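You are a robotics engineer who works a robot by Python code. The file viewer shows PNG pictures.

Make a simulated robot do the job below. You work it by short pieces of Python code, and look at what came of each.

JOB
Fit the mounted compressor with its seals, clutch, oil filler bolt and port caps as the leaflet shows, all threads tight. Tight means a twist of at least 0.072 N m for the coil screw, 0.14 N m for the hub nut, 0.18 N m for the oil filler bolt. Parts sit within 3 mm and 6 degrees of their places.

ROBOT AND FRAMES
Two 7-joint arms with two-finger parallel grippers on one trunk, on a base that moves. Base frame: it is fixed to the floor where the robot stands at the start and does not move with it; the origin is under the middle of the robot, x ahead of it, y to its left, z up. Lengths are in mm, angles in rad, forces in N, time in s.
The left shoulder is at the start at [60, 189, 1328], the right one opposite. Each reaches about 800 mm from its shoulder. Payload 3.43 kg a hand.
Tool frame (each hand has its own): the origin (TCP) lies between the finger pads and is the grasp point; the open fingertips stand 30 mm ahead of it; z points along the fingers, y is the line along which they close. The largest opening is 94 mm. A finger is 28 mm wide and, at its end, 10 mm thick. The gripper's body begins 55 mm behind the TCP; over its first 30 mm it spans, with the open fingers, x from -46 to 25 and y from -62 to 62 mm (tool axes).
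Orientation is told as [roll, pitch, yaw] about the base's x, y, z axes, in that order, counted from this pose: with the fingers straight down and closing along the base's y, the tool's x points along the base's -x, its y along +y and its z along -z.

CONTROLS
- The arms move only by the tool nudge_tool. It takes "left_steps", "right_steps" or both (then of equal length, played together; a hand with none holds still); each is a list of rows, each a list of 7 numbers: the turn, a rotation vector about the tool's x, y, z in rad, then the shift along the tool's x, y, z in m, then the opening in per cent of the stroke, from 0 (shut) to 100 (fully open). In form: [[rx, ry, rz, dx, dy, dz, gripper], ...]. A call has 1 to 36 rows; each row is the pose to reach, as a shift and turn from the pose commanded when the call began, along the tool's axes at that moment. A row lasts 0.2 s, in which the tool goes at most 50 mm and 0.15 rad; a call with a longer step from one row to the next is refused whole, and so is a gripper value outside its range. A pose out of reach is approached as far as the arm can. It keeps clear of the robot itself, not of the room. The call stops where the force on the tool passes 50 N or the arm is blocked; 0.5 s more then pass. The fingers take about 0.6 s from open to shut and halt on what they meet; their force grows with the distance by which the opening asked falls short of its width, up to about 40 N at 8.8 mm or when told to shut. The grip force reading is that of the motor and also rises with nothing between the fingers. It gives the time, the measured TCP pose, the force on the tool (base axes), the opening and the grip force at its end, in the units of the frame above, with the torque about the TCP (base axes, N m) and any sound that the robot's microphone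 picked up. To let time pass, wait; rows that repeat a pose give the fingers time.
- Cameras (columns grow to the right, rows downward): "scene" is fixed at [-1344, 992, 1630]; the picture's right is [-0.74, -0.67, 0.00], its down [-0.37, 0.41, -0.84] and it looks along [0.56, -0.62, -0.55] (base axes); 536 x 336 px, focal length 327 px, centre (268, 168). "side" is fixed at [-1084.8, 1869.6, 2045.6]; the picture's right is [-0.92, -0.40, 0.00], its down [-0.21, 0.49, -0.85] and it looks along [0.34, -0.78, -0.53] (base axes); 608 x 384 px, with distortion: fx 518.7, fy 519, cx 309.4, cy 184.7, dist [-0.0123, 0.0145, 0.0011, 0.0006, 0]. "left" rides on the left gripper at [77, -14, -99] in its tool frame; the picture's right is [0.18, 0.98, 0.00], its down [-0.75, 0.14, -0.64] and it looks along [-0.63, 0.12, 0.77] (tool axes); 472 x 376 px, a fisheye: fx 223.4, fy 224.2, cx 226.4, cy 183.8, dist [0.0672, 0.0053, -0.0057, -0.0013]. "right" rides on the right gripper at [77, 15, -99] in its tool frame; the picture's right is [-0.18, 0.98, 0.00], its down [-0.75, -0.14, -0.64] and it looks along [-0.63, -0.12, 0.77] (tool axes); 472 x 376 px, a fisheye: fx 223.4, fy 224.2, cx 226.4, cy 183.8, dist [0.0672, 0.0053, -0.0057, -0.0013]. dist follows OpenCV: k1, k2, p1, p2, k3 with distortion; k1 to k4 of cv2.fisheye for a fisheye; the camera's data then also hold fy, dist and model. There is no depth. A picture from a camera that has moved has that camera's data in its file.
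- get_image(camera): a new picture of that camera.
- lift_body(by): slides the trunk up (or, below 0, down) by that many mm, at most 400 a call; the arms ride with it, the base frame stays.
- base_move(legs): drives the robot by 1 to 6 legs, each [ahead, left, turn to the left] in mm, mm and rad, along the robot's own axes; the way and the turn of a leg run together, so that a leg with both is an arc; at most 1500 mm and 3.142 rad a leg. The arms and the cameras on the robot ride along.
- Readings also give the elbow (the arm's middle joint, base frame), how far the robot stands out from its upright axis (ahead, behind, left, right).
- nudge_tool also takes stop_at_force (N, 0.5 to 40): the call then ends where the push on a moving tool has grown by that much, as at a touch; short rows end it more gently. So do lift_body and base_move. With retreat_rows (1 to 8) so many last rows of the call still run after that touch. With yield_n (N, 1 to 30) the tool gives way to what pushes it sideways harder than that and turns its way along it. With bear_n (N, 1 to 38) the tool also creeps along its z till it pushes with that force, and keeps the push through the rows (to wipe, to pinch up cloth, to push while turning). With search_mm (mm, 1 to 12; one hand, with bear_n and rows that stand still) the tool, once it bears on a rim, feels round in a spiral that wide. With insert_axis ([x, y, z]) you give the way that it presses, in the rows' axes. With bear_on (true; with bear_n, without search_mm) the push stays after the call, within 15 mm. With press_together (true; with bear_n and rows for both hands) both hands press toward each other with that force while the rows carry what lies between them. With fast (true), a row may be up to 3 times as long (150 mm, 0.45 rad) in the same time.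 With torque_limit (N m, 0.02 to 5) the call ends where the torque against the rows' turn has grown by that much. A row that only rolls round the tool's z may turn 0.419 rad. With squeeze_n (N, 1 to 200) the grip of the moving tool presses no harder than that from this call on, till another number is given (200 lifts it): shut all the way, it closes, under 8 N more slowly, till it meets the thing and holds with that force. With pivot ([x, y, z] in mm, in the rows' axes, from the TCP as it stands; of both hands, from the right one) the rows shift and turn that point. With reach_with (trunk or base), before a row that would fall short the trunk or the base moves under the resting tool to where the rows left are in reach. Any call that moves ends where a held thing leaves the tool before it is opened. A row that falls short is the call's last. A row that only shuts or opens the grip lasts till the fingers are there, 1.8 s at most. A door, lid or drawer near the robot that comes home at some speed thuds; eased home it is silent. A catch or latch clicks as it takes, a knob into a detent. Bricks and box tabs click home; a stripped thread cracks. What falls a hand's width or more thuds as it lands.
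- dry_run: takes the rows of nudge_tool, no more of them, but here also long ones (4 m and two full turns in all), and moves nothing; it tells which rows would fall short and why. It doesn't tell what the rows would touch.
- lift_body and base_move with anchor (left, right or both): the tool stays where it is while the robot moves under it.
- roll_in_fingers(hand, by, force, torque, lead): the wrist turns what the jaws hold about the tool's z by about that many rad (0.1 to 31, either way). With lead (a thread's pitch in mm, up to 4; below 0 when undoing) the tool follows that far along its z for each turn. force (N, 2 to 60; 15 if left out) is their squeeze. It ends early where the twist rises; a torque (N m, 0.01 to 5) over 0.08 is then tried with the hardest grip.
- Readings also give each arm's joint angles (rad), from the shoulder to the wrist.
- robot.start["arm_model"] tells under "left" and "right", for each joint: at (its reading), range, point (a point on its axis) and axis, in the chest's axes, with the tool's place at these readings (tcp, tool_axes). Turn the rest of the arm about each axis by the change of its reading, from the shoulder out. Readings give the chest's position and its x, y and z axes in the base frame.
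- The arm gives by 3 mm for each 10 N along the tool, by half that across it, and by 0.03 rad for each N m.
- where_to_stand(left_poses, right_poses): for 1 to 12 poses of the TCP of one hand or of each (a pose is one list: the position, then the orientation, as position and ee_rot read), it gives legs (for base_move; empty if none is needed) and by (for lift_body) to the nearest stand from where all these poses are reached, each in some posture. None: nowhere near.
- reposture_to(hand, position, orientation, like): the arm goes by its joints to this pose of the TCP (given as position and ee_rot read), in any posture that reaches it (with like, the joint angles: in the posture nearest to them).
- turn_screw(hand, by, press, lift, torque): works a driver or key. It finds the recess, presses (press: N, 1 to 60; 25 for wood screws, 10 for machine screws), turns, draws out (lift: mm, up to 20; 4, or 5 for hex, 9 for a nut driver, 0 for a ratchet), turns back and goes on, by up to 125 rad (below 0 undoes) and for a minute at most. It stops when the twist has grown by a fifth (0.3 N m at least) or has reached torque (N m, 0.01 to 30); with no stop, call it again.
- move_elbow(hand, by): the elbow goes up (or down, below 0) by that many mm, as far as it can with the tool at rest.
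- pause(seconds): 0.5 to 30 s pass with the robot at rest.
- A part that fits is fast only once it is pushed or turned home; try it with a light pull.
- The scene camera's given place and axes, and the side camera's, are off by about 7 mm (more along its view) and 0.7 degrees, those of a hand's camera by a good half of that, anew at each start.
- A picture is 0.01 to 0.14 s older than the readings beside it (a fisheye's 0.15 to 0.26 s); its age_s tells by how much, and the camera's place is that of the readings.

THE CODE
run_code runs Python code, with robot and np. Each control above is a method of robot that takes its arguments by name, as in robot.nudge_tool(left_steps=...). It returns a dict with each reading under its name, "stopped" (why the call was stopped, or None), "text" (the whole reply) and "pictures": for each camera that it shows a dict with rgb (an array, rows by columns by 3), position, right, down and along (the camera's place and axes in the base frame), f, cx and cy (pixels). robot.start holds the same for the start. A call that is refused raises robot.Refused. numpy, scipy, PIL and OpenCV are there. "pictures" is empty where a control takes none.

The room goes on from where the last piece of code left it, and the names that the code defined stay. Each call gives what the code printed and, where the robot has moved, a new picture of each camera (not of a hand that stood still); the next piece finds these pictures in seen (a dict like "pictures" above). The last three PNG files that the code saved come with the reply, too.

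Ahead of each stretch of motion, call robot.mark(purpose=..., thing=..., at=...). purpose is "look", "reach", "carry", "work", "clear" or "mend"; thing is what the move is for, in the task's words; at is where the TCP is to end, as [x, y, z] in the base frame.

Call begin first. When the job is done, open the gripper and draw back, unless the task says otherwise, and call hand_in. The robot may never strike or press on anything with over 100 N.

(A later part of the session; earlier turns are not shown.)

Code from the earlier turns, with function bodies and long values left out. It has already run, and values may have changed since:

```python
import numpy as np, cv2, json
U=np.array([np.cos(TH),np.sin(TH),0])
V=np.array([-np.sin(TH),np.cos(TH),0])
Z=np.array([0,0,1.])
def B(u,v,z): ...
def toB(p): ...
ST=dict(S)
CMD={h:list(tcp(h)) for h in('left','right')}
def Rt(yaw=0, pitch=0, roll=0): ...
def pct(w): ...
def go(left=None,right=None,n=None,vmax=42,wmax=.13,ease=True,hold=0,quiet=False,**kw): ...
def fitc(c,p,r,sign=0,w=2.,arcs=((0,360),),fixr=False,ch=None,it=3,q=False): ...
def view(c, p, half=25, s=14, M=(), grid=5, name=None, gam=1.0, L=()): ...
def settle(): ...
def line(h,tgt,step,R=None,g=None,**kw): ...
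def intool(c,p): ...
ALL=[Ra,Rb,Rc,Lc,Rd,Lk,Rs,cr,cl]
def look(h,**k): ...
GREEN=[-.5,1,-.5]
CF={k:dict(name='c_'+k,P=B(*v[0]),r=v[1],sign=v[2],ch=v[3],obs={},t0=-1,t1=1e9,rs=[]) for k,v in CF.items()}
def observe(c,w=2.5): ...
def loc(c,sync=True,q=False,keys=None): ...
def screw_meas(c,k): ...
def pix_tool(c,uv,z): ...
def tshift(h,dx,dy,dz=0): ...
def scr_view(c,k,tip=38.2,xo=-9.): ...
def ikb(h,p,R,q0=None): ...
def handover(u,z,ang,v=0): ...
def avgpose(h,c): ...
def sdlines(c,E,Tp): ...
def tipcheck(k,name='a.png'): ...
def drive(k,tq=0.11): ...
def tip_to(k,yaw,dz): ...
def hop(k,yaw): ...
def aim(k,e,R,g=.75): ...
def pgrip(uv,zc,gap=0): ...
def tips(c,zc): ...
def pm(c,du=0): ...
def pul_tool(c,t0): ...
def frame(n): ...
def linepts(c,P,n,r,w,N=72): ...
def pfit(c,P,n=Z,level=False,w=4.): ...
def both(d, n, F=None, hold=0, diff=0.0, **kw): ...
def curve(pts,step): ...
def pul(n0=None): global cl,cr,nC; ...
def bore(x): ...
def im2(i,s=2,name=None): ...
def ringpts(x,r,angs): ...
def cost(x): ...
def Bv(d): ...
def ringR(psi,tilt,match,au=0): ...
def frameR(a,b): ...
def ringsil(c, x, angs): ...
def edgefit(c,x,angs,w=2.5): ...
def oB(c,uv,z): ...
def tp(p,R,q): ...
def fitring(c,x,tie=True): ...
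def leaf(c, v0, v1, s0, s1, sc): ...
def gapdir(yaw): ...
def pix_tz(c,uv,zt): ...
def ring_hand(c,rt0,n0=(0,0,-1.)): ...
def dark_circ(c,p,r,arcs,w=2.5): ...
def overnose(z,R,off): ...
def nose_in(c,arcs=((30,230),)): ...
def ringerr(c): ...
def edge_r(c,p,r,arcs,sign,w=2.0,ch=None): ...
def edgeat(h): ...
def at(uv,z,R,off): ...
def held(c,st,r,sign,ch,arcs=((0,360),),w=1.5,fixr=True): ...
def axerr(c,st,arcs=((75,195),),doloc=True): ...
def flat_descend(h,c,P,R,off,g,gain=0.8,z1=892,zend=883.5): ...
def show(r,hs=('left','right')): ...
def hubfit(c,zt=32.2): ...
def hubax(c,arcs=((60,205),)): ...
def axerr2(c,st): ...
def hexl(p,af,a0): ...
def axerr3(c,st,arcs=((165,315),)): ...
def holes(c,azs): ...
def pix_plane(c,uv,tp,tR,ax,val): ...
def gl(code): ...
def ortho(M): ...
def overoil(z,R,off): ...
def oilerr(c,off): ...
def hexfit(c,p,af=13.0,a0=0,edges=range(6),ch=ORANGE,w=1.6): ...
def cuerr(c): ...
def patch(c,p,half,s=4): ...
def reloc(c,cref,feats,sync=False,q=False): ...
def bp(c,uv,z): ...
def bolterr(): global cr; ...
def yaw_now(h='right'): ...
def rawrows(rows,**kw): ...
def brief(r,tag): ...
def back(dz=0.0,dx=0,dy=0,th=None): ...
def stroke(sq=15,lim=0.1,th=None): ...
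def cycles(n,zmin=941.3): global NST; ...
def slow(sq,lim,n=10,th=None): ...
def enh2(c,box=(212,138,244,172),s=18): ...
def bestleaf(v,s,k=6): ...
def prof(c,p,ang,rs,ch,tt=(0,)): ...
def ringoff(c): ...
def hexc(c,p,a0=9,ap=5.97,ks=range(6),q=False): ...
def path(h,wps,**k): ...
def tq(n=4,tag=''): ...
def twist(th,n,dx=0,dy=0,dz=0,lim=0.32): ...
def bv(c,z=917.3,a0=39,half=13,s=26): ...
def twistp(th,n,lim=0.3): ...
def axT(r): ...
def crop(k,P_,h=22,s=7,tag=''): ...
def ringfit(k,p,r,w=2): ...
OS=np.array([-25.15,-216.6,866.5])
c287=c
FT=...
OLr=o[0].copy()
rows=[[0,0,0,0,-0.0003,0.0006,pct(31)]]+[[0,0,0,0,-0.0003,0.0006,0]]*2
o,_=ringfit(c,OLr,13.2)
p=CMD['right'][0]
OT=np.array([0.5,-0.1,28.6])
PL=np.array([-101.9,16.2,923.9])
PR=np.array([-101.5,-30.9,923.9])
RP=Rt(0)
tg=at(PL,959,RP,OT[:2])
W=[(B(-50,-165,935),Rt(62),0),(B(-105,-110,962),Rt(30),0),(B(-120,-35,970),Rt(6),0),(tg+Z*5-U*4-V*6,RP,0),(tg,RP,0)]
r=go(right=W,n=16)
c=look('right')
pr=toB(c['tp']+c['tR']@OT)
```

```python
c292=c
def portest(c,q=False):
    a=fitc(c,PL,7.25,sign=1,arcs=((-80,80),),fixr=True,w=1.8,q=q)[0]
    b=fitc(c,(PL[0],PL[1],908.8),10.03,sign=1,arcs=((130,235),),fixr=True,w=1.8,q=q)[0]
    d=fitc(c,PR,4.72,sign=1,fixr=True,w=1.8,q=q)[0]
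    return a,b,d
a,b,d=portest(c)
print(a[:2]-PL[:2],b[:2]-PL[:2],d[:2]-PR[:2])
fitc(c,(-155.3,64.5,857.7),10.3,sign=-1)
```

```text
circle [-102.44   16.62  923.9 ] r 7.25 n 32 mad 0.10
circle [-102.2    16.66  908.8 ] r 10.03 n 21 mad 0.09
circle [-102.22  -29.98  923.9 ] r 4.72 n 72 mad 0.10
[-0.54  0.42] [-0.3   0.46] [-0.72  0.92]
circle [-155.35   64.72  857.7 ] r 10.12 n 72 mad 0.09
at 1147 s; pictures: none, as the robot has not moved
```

```python
FP=[((-101.5,-30.9,922),9),((-155.3,64.5,857),13),((-154,-84,854),13),((-183,-137,866),10),((-69.1,52.5,860),6),((-119,-31,892),8),((-200,-12,862),12),((-140,-137,866),7)]
PLc=np.array([-102.35,16.65])
def ringerr(c,T,Pc):
    pr=toB(c['tp']+c['tR']@T); return Pc-pr[:2],pr
e,pr=ringerr(c,np.array([0.48,0.03,28.6]),PLc); OT=np.array([0.48,0.03,28.6])
p=CMD['right'][0]
r=go(right=[(p+Bv((*(0.75*e),-3.6)),None,0)],n=3)
settle(); c=look('right'); reloc(c,c292,FP,sync=True)
print(held(c,OT,13.15,-1,GREEN)); print(ringerr(c,OT,PLc)); a,b,d=portest(c)
view(c,PL,half=22,s=20,name='b.png',gam=.7,M=[(toB(c['tp']+c['tR']@OT),13.1),((*PLc,923.9),7.25)])
```

```text
right meas-target [-1.71  0.36  0.8 ]
t 1148.1 stopped: None
right B [-102.87   16.92  956.5 ] rpy [-0.001, 0.001, 0.232] F [0.4, -0.6, 0.1] T [0.01, 0.01, -0.02] w 24.2 gf 7.5
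R293 tcp [-102.28   16.08  958.  ] tilt [-0.12  0.1   0.03] vs cmd [-1.13 -0.48  2.3 ]
reloc 8 d [-0.57  0.73 -1.67] [ 0.6 -0.7 -0.6] px 0.09 tcp [-102.67   16.92  956.33]
circle [-103.16   16.95  927.73] r 13.15 n 72 mad 0.12
[ 0.47  0.08 28.6 ]
(array([ 0.82, -0.25]), array([-103.17,   16.9 ,  927.73]))
circle [-102.11   16.89  923.9 ] r 7.25 n 32 mad 0.10
circle [-102.12   16.62  908.8 ] r 10.03 n 21 mad 0.05
circle [-102.19  -29.94  923.9 ] r 4.72 n 72 mad 0.10
at 1149 s; pictures: scene, right, side, b.png
```

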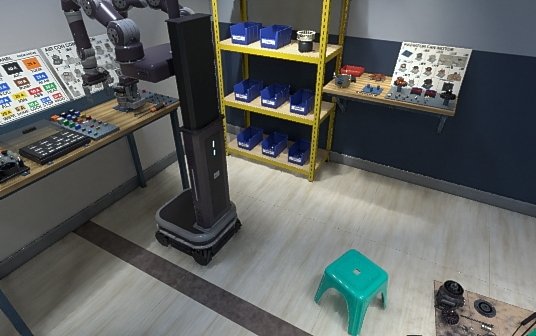

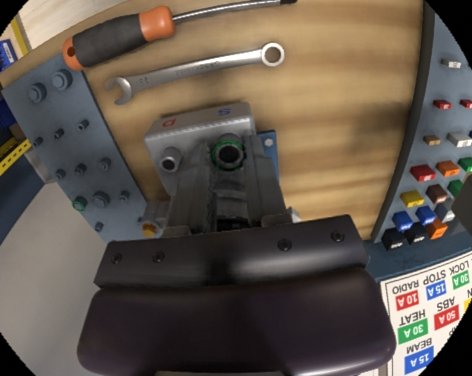

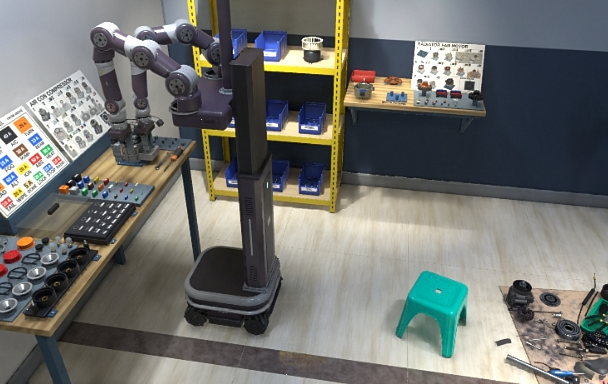

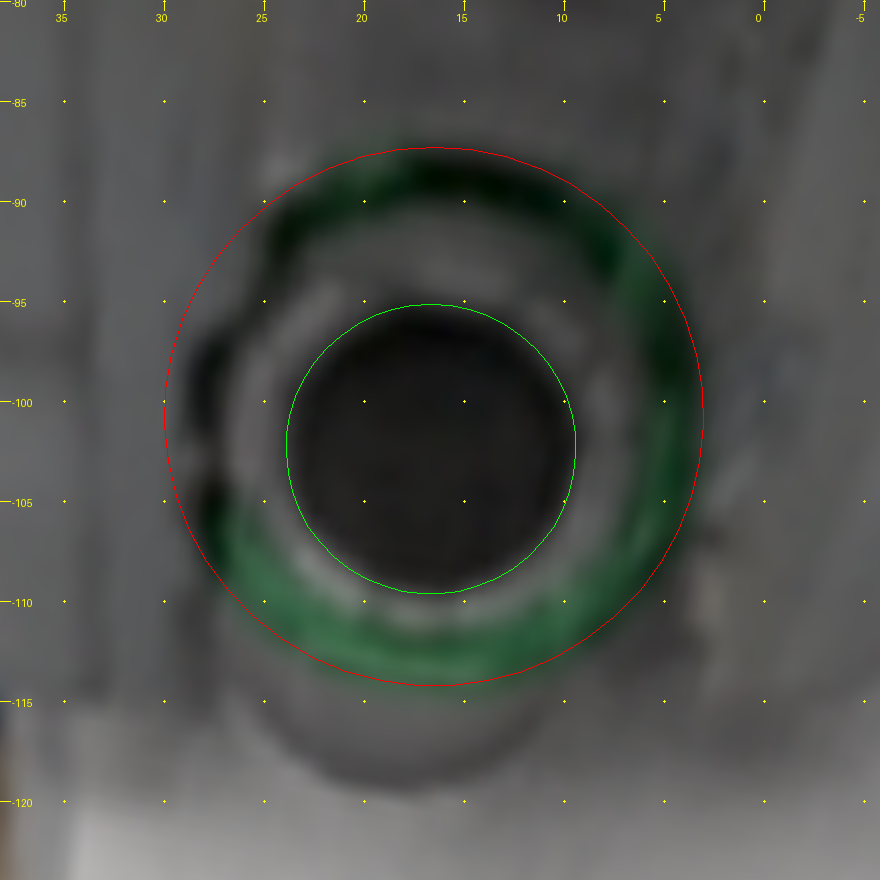

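```python
PLc=np.array([-102.2,16.7])
e,pr=ringerr(c,OT,PLc); p=CMD['right'][0]
r=go(right=[(p+Bv((*(0.8*e),-1.4)),None,0)],n=2)
settle(); c=look('right'); reloc(c,c292,FP,sync=True)
print(held(c,OT,13.15,-1,GREEN)); print(ringerr(c,OT,PLc)); a=fitc(c,(*PLc,923.9),7.25,sign=1,fixr=True)
```

```text
right meas-target [-1.39  1.32 -2.  ]
t 1149.4 stopped: None
right B [-102.9    17.23  954.6 ] rpy [-0.001, 0.001, 0.232] F [1.0, -0.7, 0.1] T [0.0, -0.01, -0.04] w 24.2 gf 7.9
R294 tcp [-100.6    15.92  953.95] tilt [-0.12  0.06  0.05] vs cmd [ 0.9  -0.   -2.64]
reloc 8 d [-1.87  0.32 -0.7 ] [-0.3 -2.5 -1.4] px 0.09 tcp [-102.35   16.66  953.26]
circle [-102.79   16.62  924.66] r 13.15 n 72 mad 0.11
[ 0.48  0.05 28.6 ]
(array([0.59, 0.09]), array([-102.79,   16.61,  924.66]))
circle [-102.68   16.74  923.9 ] r 7.25 n 72 mad 0.10
at 1150 s; pictures: scene, right, side
```

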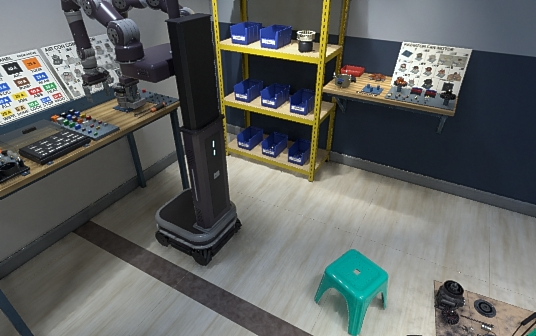

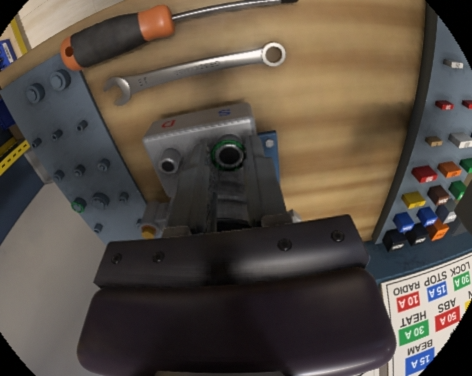

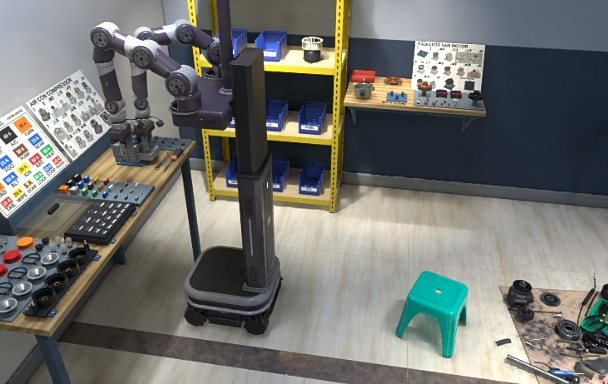

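```python
p=CMD['right'][0]; tg=p+Bv((0.3,0,0)); tg[2]=937.5
r=line('right',tg,1.0,stop_at_force=2.5)
r=settle(); print(r['right_mean force']); c=look('right'); reloc(c,c292,FP,sync=True)
print(held(c,OT,13.15,-1,GREEN,fixr=False)); print(ringerr(c,OT,PLc)); a=fitc(c,(*PLc,923.9),7.25,sign=1,fixr=True)
pr=toB(c['tp']+c['tR']@OT)
view(c,pr,half=22,s=20,name='b.png',gam=.7,M=[(pr,13.1),((*PLc,923.9),7.25)])
```

```text
t 1151.3 stopped: stopped in row 4 (right hand): the force on the tool changed by as much as was asked; the commanded pose now lies on the row's line, as far along as the tool got
right B [-103.08   16.87  951.7 ] rpy [-0.001, 0.001, 0.232] F [0.5, 0.9, -0.2] T [0.01, -0.02, -0.01] w 24.2 gf 8.0
[0.3, 0.1, -0.31]
R295 tcp [-102.05   17.63  952.55] tilt [-0.05  0.05 -0.02] vs cmd [1.03 0.76 0.85]
reloc 8 d [ 0.36 -0.76 -1.44] [-1.5 -1.  -0.1] px 0.12 tcp [-101.87   16.81  951.12]
circle [-102.15   16.44  922.52] r 13.54 n 72 mad 0.18
[ 0.27 -0.29 28.6 ]
(array([ 0.16, -0.06]), array([-102.36,   16.76,  922.52]))
circle [-102.72   16.8   923.9 ] r 7.25 n 72 mad 0.09
at 1152 s; pictures: scene, side, b.png
```

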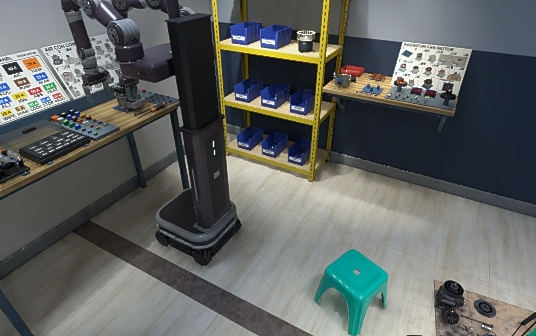

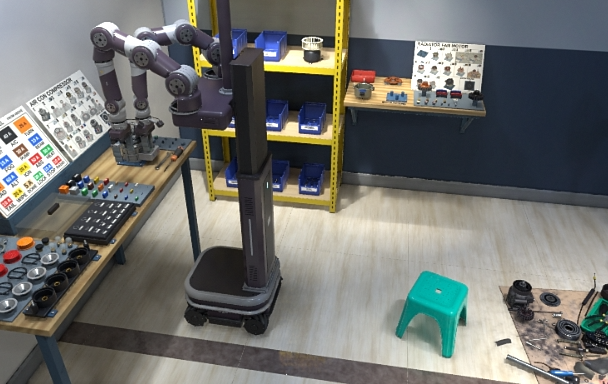

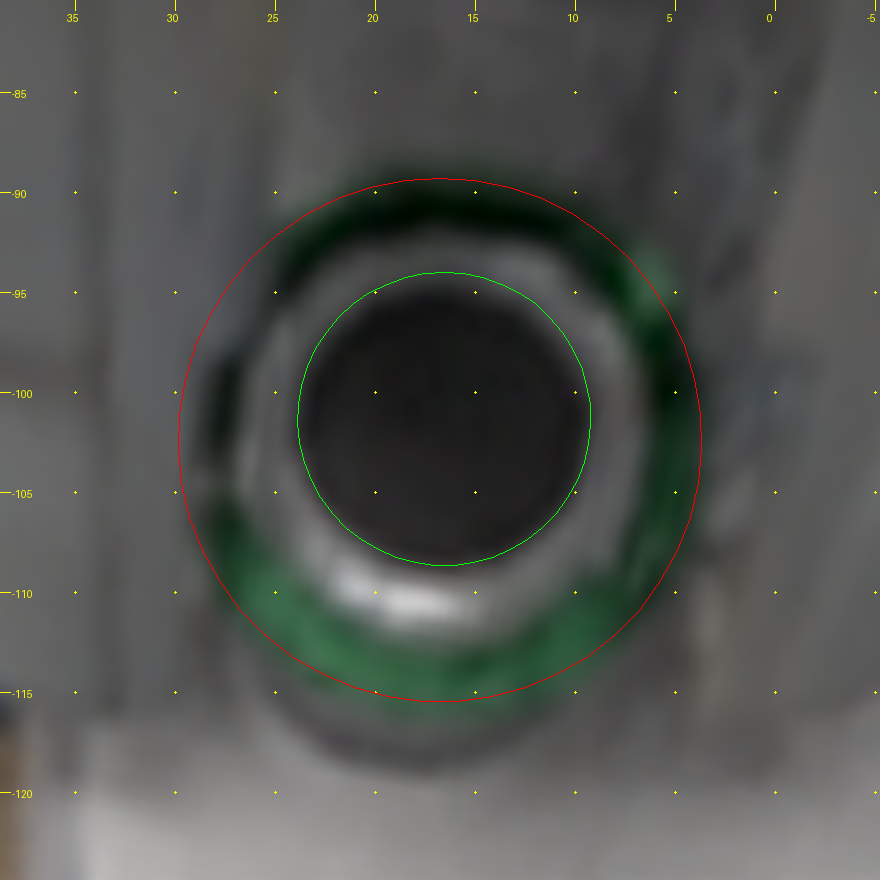

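```python
p=CMD['right'][0]; t1=p+Bv((0.35,0,-0.8)); tg=t1.copy(); tg[2]=937.5
r=go(right=[(t1,None,0),(tg,None,0)],n=16,ease=False,stop_at_force=4)
r=settle(); print(r['right_mean force']); c=look('right'); reloc(c,c292,FP,sync=True)
print(held(c,OT,13.15,-1,GREEN,fixr=False)); print(ringerr(c,OT,PLc)); a=fitc(c,(*PLc,923.9),7.25,sign=1,fixr=True)
pr=toB(c['tp']+c['tR']@OT)
view(c,pr,half=22,s=20,name='b.png',gam=.7,M=[(pr,13.1),((*PLc,923.9),7.25)])
```

```text
t 1155.2 stopped: stopped in row 14 (right hand): the force on the tool changed by as much as was asked; the commanded pose now lies on the row's line, as far along as the tool got
right B [-102.36   17.31  942.9 ] rpy [0.001, -0.001, 0.232] F [0.6, 2.7, 0.3] T [0.07, -0.01, -0.02] w 24.2 gf 8.3
[-0.08, 3.28, -0.12]
R296 tcp [-101.18   15.43  942.22] tilt [ 0.01  0.06 -0.05] vs cmd [ 1.18 -1.88 -0.68]
reloc 8 d [-0.65  0.82 -0.94] [-0.5 -1.2  0.9] px 0.21 tcp [-101.63   16.38  941.28]
circle [-103.2    16.18  912.68] r 12.40 n 70 mad 0.06
[ 1.57 -0.18 28.6 ]
(array([-0.09,  0.31]), array([-102.11,   16.39,  912.68]))
circle [-102.5    16.76  923.9 ] r 7.25 n 72 mad 0.09
at 1156 s; pictures: scene, right, side, b.png
```

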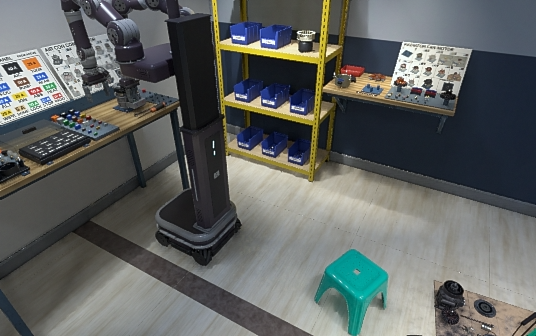

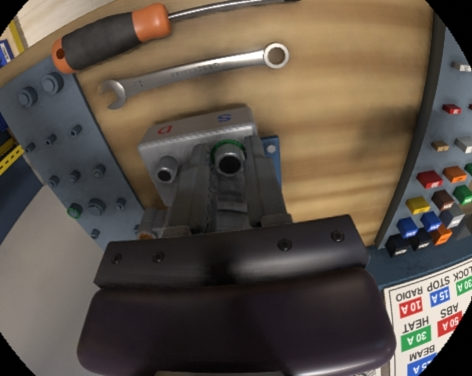

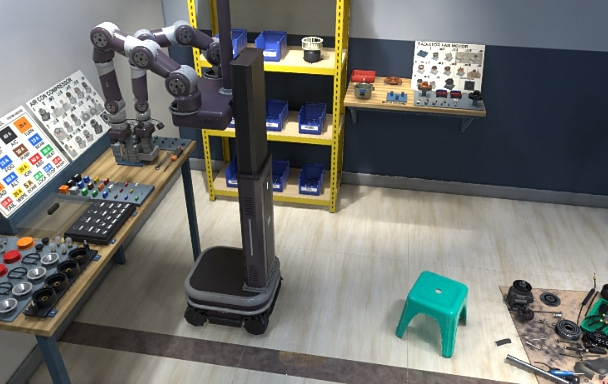

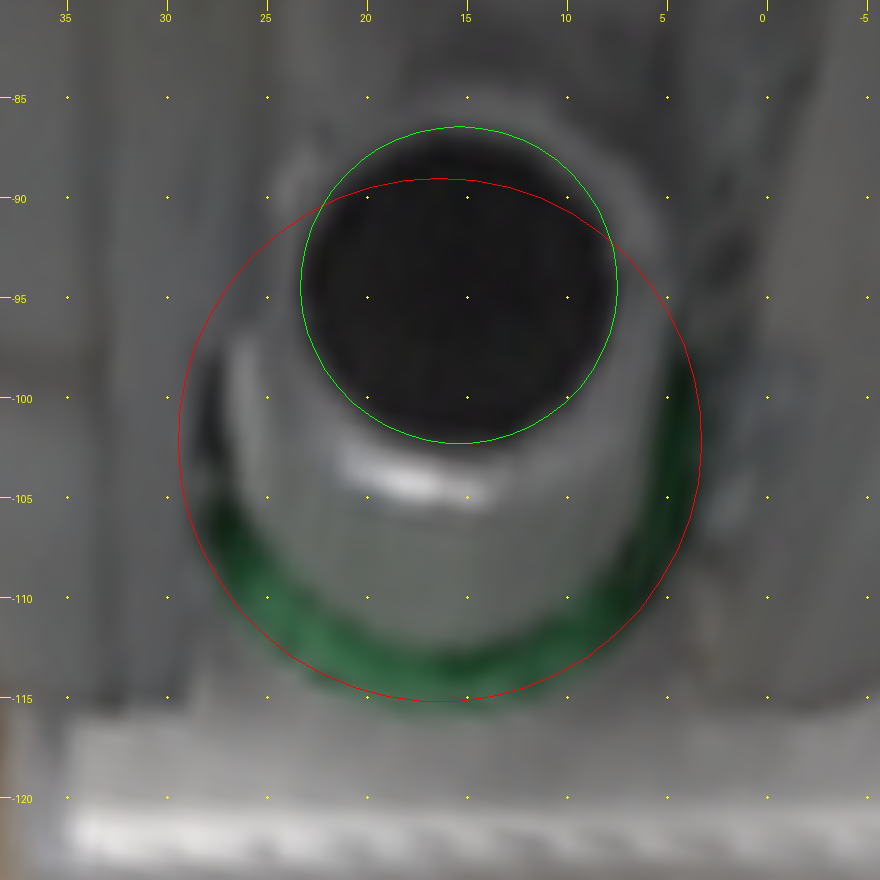

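```python
robot.mark(purpose='work',thing='large O-ring',at=list(map(float,B(-102,16.7,938.8))))
p=CMD['right'][0]; t1=p+Bv((0,0.5,-0.6)); tg=t1.copy(); tg[2]=934.5
r=go(right=[(t1,None,0),(tg,None,0)],n=9,ease=False,stop_at_force=9)
print([l for l in r['text'].split('\n') if 'heard' in l])
r=settle(); print(r['right_mean force']); c=look('right'); reloc(c,c292,FP,sync=True)
pr=toB(c['tp']+c['tR']@OT); print(pr)
fitc(c,(*PLc,910.1),13.15,sign=-1,ch=GREEN,arcs=((120,240),),fixr=True); a=fitc(c,(*PLc,923.9),7.25,sign=1,fixr=True)
view(c,(*PLc,910.1),half=22,s=20,name='b.png',gam=.7,M=[((*PLc,910.1),13.1),((*PLc,923.9),7.25)])
```

```text
t 1157.8 stopped: stopped in row 8 (right hand): the force on the tool changed by as much as was asked; the commanded pose now lies on the row's line, as far along as the tool got
right B [-102.23   16.56  939.9 ] rpy [-0.001, 0.001, 0.232] F [1.3, 0.3, -0.3] T [-0.03, 0.0, 0.03] w 24.2 gf 7.9
[]
[-0.39, 0.29, 0.01]
R297 tcp [-101.14   15.56  939.02] tilt [-0.11  0.08 -0.02] vs cmd [ 1.1  -1.01 -0.88]
reloc 8 d [-0.64  0.84  0.07] [-0.6 -0.3  0.7] px 0.25 tcp [-101.56   16.52  939.09]
[-102.08   16.48  910.49]
circle [-102.09   16.12  910.1 ] r 13.15 n 24 mad 0.10
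circle [-102.59   16.86  923.9 ] r 7.25 n 72 mad 0.08
at 1158 s; pictures: scene, side, b.png
```

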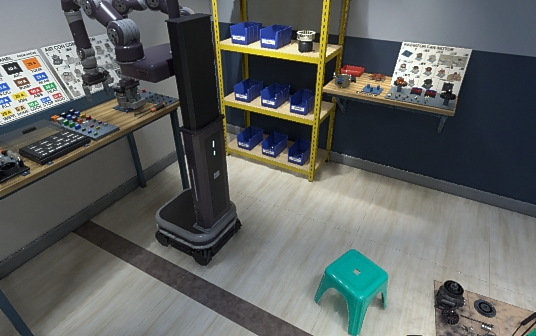

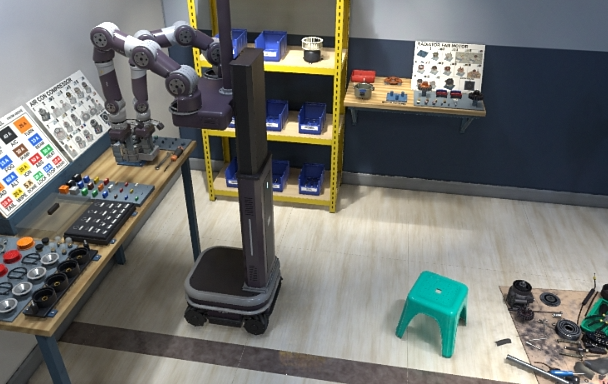

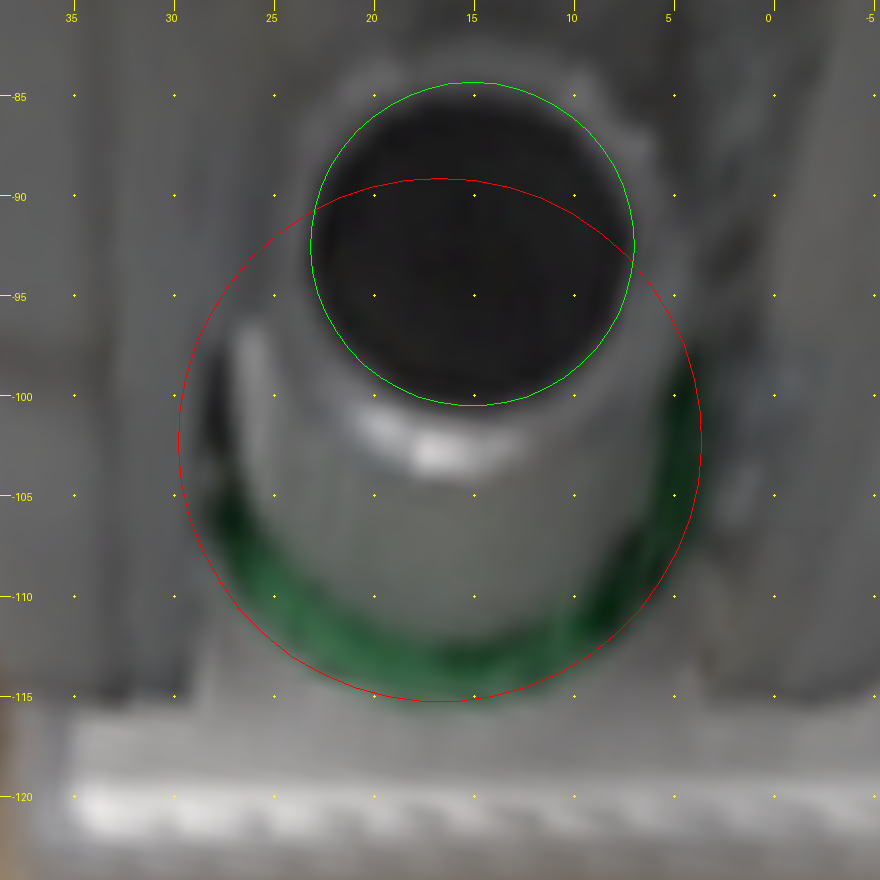

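```python
c297=c
r=rawrows([[0,0,0,0,0,-0.0008,0],[0,0,0,0,0,-0.0016,0],[0,0,0,0,0,-0.0016,0],[0,0,0,0,0,-0.0016,0]]); brief(r,'pull'); print(r.get('right_mean force'))
c=look('right'); reloc(c,c292,FP,sync=True)
fitc(c,(*PLc,910.1),13.15,sign=-1,ch=GREEN,arcs=((120,240),),fixr=True); a=fitc(c,(*PLc,923.9),7.25,sign=1,fixr=True)
view(c,(*PLc,910.1),half=22,s=20,name='b.png',gam=.7,M=[((*PLc,910.1),13.1),((*PLc,923.9),7.25)])
```

```text
pull t 1159.2 p [-101.1   17.   941.9] yaw -0.0 F [1.0, -0.9, 0.1] Tz -0.01 w 24.2 gf 7.6  
[0.17, -0.14, 0.3]
R298 tcp [-100.91   16.27  940.39] tilt [-0.08  0.09 -0.02] vs cmd [ 0.19 -0.75 -1.51]
reloc 8 d [-0.53  0.2  -0.08] [-0.7 -0.4  0.3] px 0.27 tcp [-101.37   16.59  940.31]
circle [-101.26   16.08  910.1 ] r 13.15 n 24 mad 0.13
circle [-102.5    16.79  923.9 ] r 7.25 n 72 mad 0.09
at 1159 s; pictures: scene, side, b.png
```

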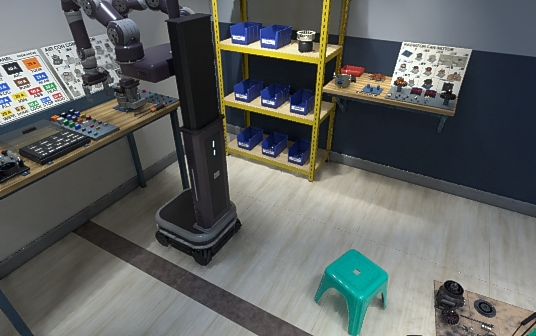

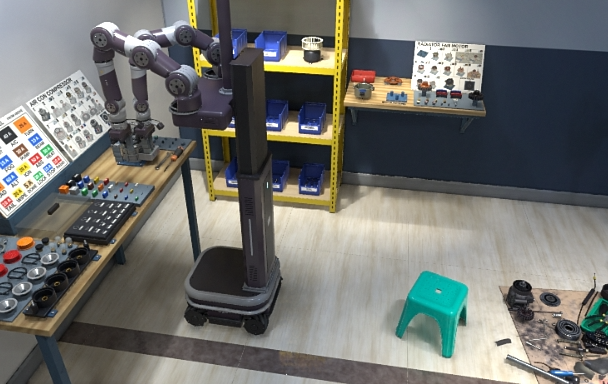

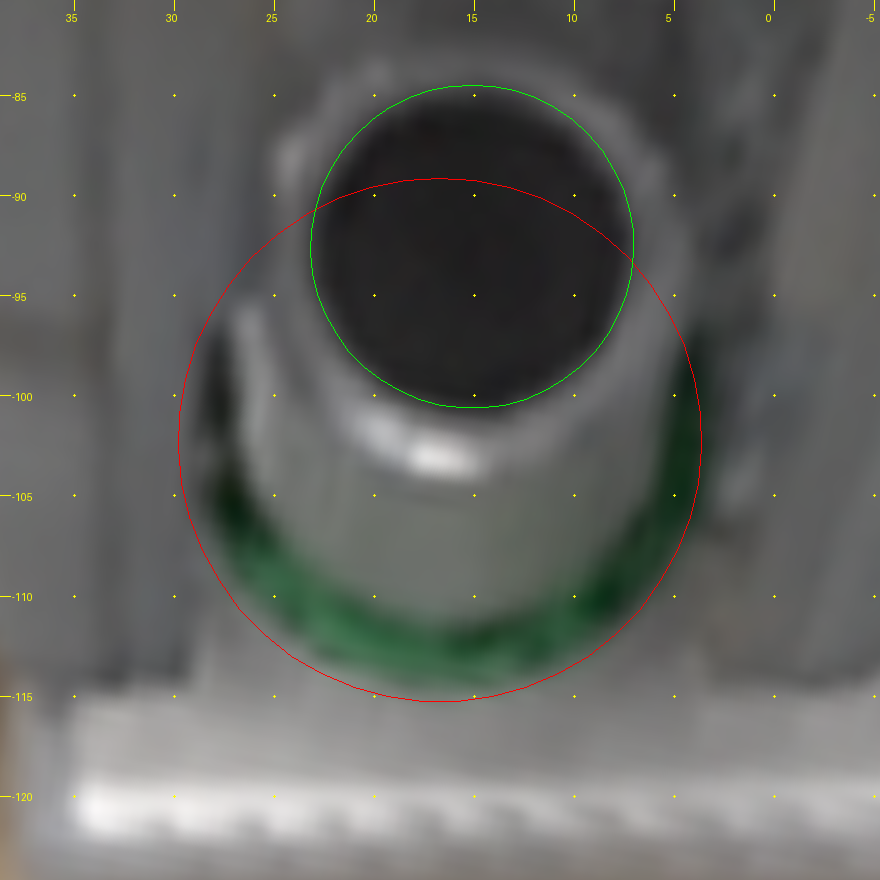

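```python
robot.mark(purpose='carry',thing='large O-ring',at=list(map(float,B(-101.8,16.6,939))))
r=rawrows([[0,0,0,0.0003,0,0.001,0],[0,0,0,0.0004,0,0.0019,0],[0,0,0,0.0004,0,0.0019,0]]); brief(r,'seat')
robot.mark(purpose='clear',thing='large O-ring',at=list(map(float,B(-102,16.6,963))))
r=rawrows([[0,0,0,0,0,-0.0004,pct(27.5)],[0,0,0,0,0,-0.0006,pct(30)],[0,0,0,0,0,-0.008,pct(30)],[0,0,0,0.0005,0,-0.018,pct(30)],[0,0,0,0.002,0,-0.025,pct(30)]]); brief(r,'up')
c=look('right'); reloc(c,c292,FP,sync=True)
fitc(c,(*PLc,910.1),13.15,sign=-1,ch=GREEN,arcs=((100,260),),fixr=True); a=fitc(c,(*PLc,923.9),7.25,sign=1,fixr=True)
view(c,(*PLc,910.1),half=22,s=20,name='b.png',gam=.7,M=[((*PLc,910.1),13.1),((*PLc,923.9),7.25)])
```

```text
seat t 1159.9 p [-102.3   17.5  940.2] yaw -0.0 F [0.7, 0.0, -0.2] Tz 0.03 w 24.2 gf 7.7  
up t 1161.4 p [-105.2   18.1  963.3] yaw -0.0 F [-0.4, -0.3, -0.8] Tz 0.01 w 29.6 gf 0.1  
R299 tcp [-104.31   18.06  963.77] tilt [-0.1   0.12 -0.09] vs cmd [ 0.85 -0.01  0.47]
reloc 8 d [-0.31 -0.42 -0.85] [ 1.6 -0.1  0.7] px 0.16 tcp [-104.71   17.73  962.92]
circle [-102.3    16.28  910.1 ] r 13.15 n 32 mad 0.09
circle [-102.54   16.57  923.9 ] r 7.25 n 72 mad 0.09
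at 1161 s; pictures: scene, right, side, b.png
```

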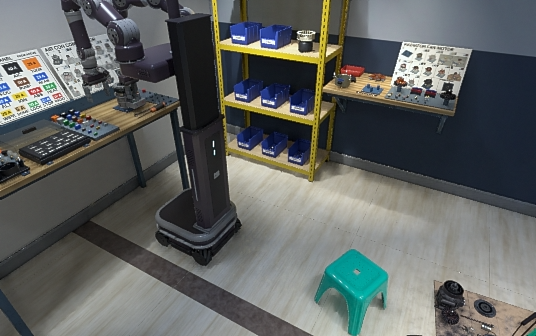

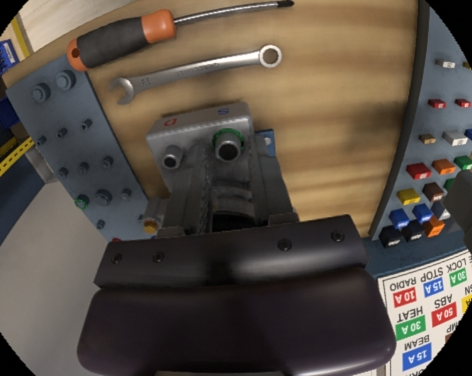

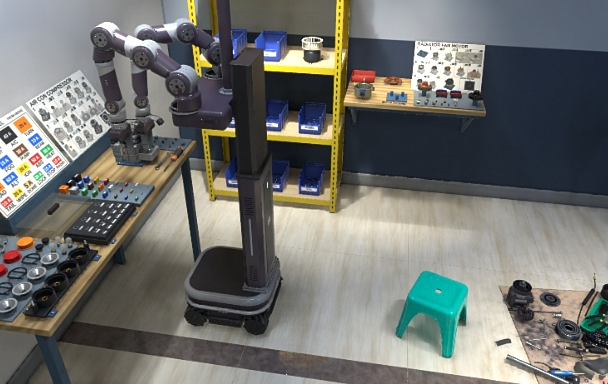

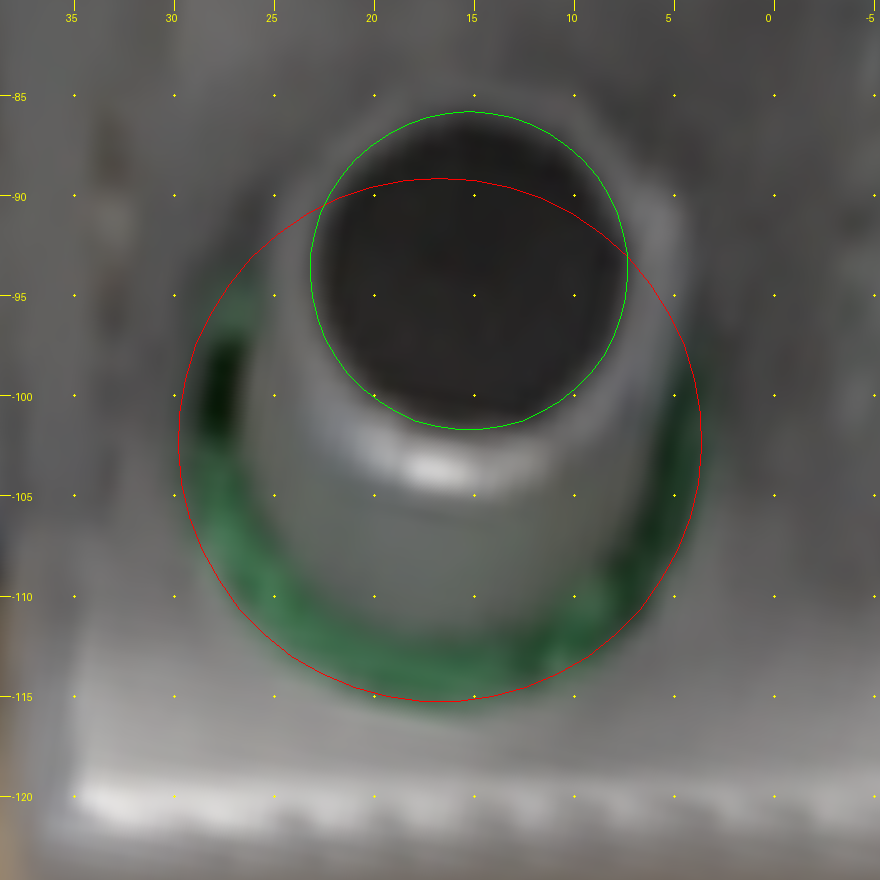

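```python
tg=B(OS[0],OS[1],903)
robot.mark(purpose='reach',thing='small O-ring',at=list(map(float,B(OS[0],OS[1],895))))
W=[(B(-117,-30,970),RP,pct(30)),(B(-100,-120,962),RP,pct(29)),(B(-48,-196,930),RP,pct(28.5)),(tg+Z*8-U*3+V*2,RP,pct(28.5)),(tg,RP,pct(28.5))]
r=go(right=W,n=14)
settle(); c=look('right'); im2(-1,2,'a.png')
o,i_=ringfit(c,OS,10.7); print(o,i_, intool(c,o[0]))
view(c,OS,half=25,s=16,name='b.png',gam=.7,M=[(o[0],o[1])])
FT2=[((-77,-137,866),8),((-77,-177,866),8),((-77,-217,866),9),((-140,-137,866),7),((-139,-182,866),7),((-138,-217,866),7),((-183,-137,866),10),((-186,-175,868),10),((-154,-84,854),13),((-200,-95,862),14)]
for kk in (c287,ALL[193],ALL[194]):
    k=dict(c); k['d']=np.array(c['d']).copy()
    try:
        reloc(k,kk,FT2[:8]); o2,_=ringfit(k,OS,10.7); print('   ',kk['name'],np.round(o2[0],2),round(o2[1],2),np.round(intool(k,o2[0]),2))
    except Exception as e: print(e)
```

```text
right meas-target [1.01 0.15 1.3 ]
t 1166.1 stopped: None
right B [ -24.14 -216.45  904.3 ] rpy [0.004, -0.009, 0.224] F [-0.8, 1.0, -0.3] T [0.02, 0.0, 0.02] w 29.7 gf 0.2
R300 tcp [ -25.07 -217.84  904.32] tilt [ 0.14 -0.34 -0.4 ] vs cmd [ 0.08 -1.24  1.32]
(array([ -25.54, -215.74,  866.5 ]), np.float64(10.855531874535489)) (array([ -25.3 , -215.79,  866.5 ]), np.float64(7.904962884109745)) [ 0.71  2.   37.82]
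need at least one array to concatenate
need at least one array to concatenate
need at least one array to concatenate
at 1167 s; pictures: scene, right, side, a.png, b.png
```

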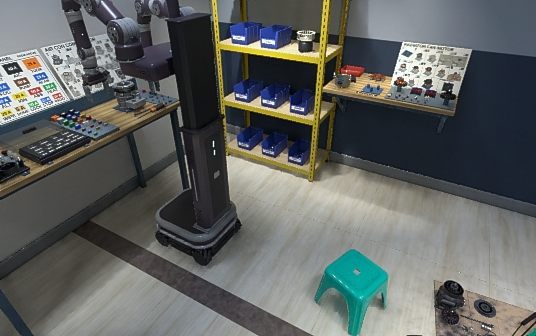

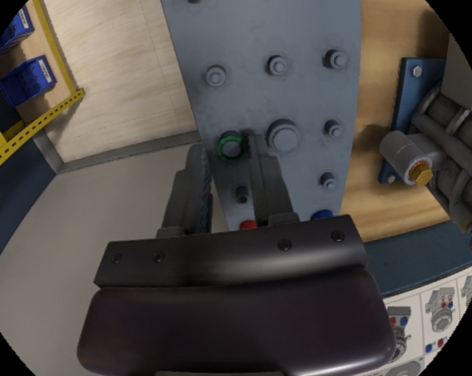

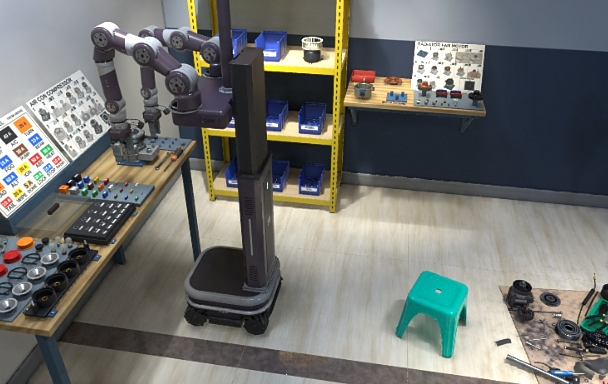

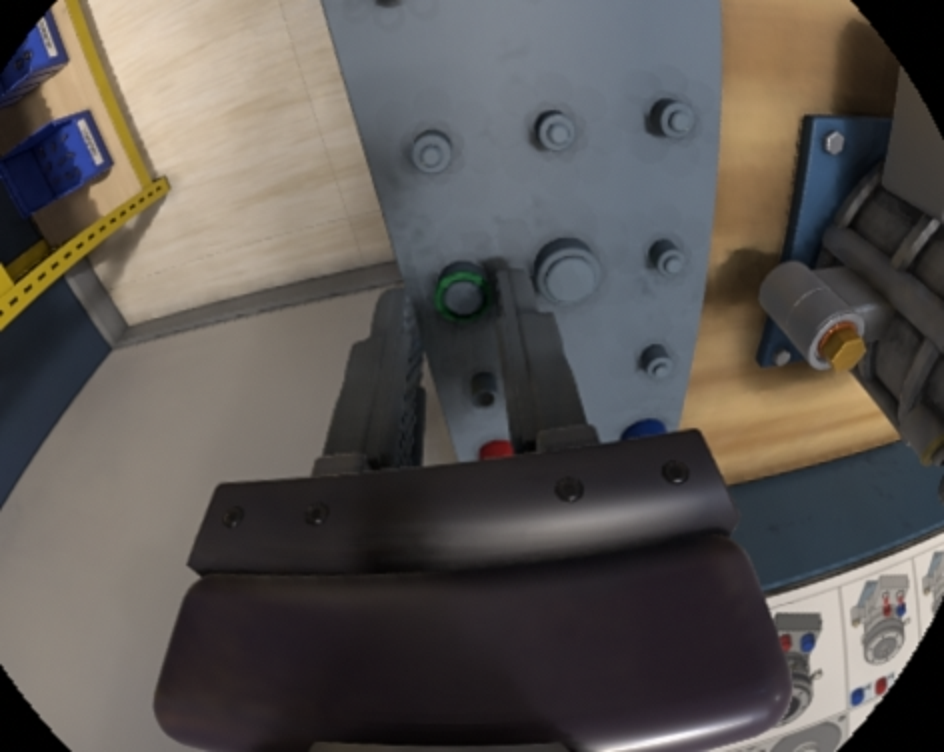

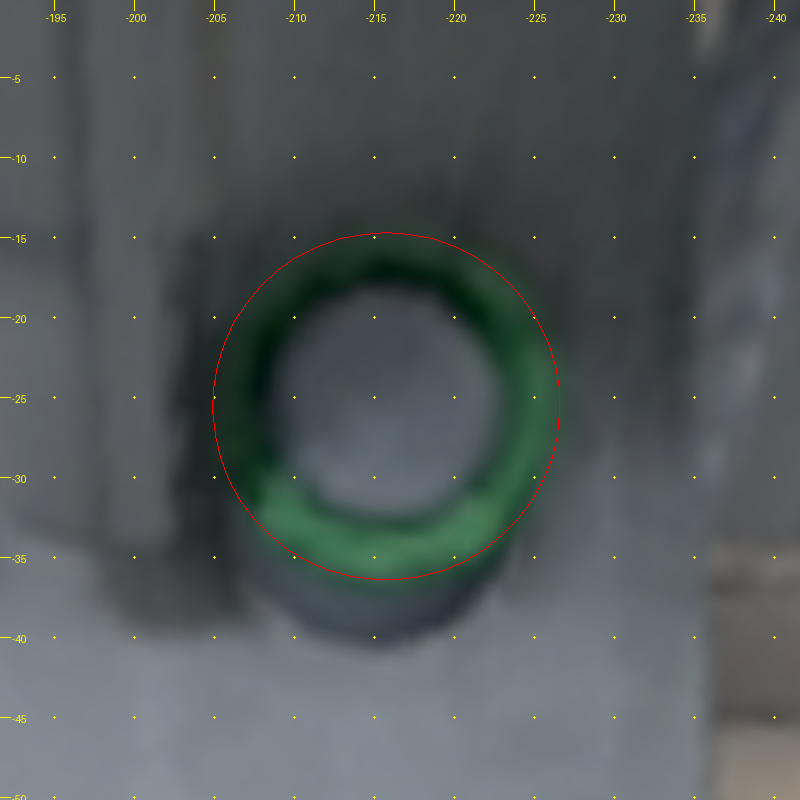

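```python
c300=c; OSr=o[0].copy()
FT3=[((-77,-137,866),8),((-77,-177,866),8),((-77,-217,866),9),((-25.5,-176.4,866),13),((-25.8,-136.5,866),8),((27.5,-136.5,866),8),((-15.5,-89,912),12),((-68.5,-65.8,860),7)]
R_=c['tR']; p=CMD['right'][0]
r=go(right=[(p+R_@np.array([0.4,1.6,8.8]),RP,pct(26))],n=4,stop_at_force=3)
settle(); c=look('right'); reloc(c,c300,FT3,sync=True)
o,_=ringfit(c,OSr,10.7); print(np.round(o[0],2),round(o[1],2),np.round(intool(c,o[0]),2))
```

```text
right meas-target [-0.08  0.19 -1.02]
t 1168.1 stopped: None
right B [ -25.48 -216.03  894.5 ] rpy [0.003, -0.002, 0.232] F [-0.1, -0.3, -0.4] T [-0.01, 0.01, 0.0] w 27.8 gf 0.1
R301 tcp [ -24.64 -216.94  894.86] tilt [ 0.15  0.   -0.04] vs cmd [ 0.76 -0.72 -0.66]
reloc 8 d [-1.26 -0.54 -0.56] [-0.6  1.2 -0. ] px 0.06 tcp [ -26.   -217.18  894.3 ]
[ -25.41 -215.88  866.5 ] 10.77 [-0.62  1.24 27.8 ]
at 1169 s; pictures: scene, right, side
```

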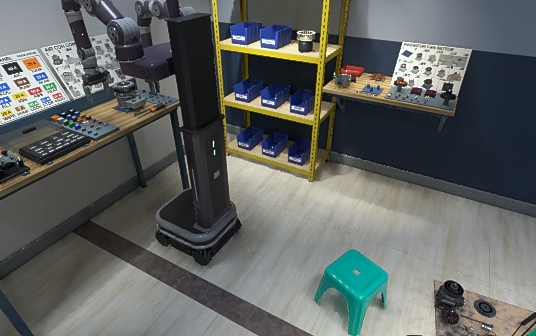

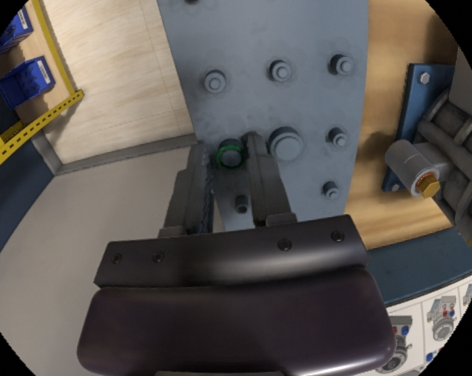

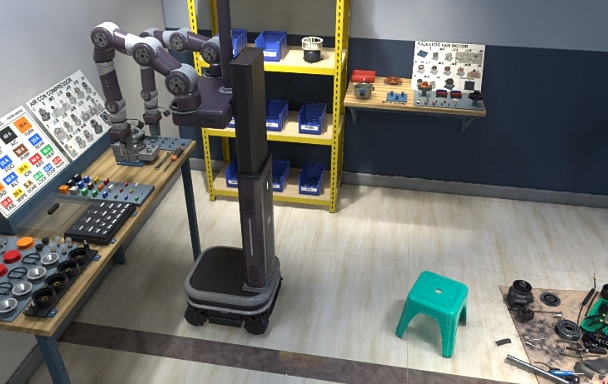

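```python
R_=c['tR']; p=CMD['right'][0]
r=go(right=[(p+R_@np.array([-0.3,1.1,-0.7]),None,None)],n=2)
settle(); c=look('right'); reloc(c,c300,FT3,sync=True)
o,_=ringfit(c,OSr,10.7); print(np.round(o[0],2),round(o[1],2),np.round(intool(c,o[0]),2))
```

```text
right meas-target [-2.31  0.09 -0.06]
t 1169.7 stopped: None
right B [ -26.65 -215.76  895.5 ] rpy [0.004, 0.002, 0.23] F [-0.4, 0.2, 0.3] T [-0.02, 0.01, 0.02] w 28.3 gf 0.2
R302 tcp [ -25.51 -215.26  894.12] tilt [ 0.17  0.25 -0.05] vs cmd [-1.17  0.58 -1.44]
reloc 8 d [-0.84 -0.39  0.56] [-0.2  0.3 -0.6] px 0.10 tcp [ -26.42 -215.45  894.68]
[ -25.37 -216.09  866.5 ] 10.84 [-1.18 -0.72 28.17]
at 1170 s; pictures: scene, side
```

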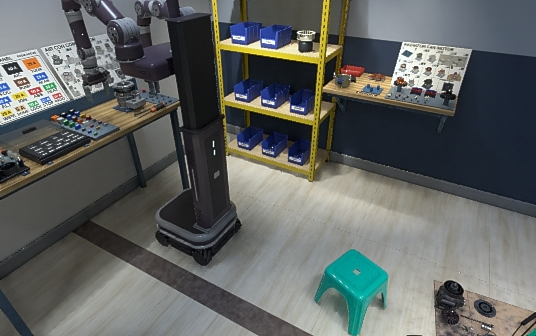

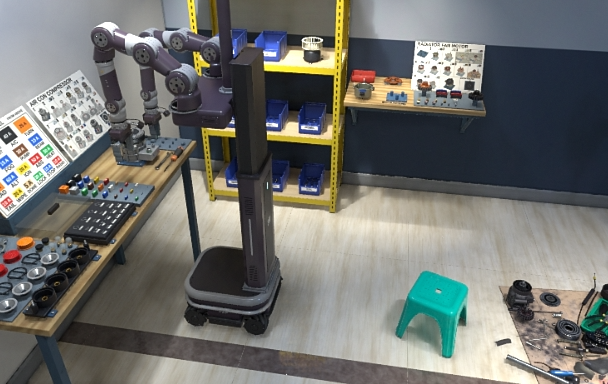

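```python
rows=[[0,0,0,0,-0.0005,-0.0003,pct(25)]]+[[0,0,0,0,-0.0005,-0.0003,0]]*2
r=rawrows(rows,squeeze_n=7.5); brief(r,'close')
c=look('right'); reloc(c,c300,FT3,sync=True)
o,_=ringfit(c,OSr,10.7); OT2=intool(c,o[0]); print(np.round(o[0],2),round(o[1],2),np.round(OT2,2), ST['right_grip_width'],ST['right_grip_force'])
if not r['stopped'] and 18<r['right_grip_width']<21.5:
    robot.mark(purpose='carry',thing='small O-ring',at=list(map(float,B(PR[0],PR[1],939))))
    p=CMD['right'][0]
    r=go(right=[(p+Z*12,None,0)],n=4)
    c=look('right',sync=False)
    print(held(c,OT2,10.7,-1,GREEN,fixr=False),ST['right_grip_width'],ST['right_grip_force'])
    pr=toB(c['tp']+c['tR']@OT2)
    view(c,pr,half=25,s=16,name='b.png',gam=.7,M=[(pr,10.7)])
```

```text
close t 1171.4 p [ -25.9 -215.1  894.8] yaw -0.1 F [0.1, 0.3, -0.4] Tz 0.0 w 20.8 gf 6.7  
R303 tcp [ -26.34 -215.94  894.66] tilt [ 0.07  0.02 -0.17] vs cmd [-0.46 -0.82 -0.14]
reloc 8 d [-0.53  0.34  0.34] [-0.3  0.8  2.1] px 0.06 tcp [ -26.78 -215.48  895.  ]
[ -25.99 -215.58  866.5 ] 10.85 [-0.82 -0.12 28.5 ] 20.8 6.7
right meas-target [ 0.7  -0.36  0.74]
t 1172.7 stopped: None
right B [ -25.65 -216.3   907.4 ] rpy [0.003, -0.002, 0.23] F [-0.1, 0.7, 0.1] T [0.02, -0.01, -0.02] w 20.8 gf 6.6
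R304 tcp [ -25.21 -218.56  907.25] tilt [-0.04 -0.03 -0.05] vs cmd [ 1.14 -2.62  0.59]
circle [ -24.58 -218.77  878.75] r 10.71 n 72 mad 0.14
[-0.61 -0.19 28.5 ] 20.8 6.6
at 1173 s; pictures: scene, right, side, b.png
```

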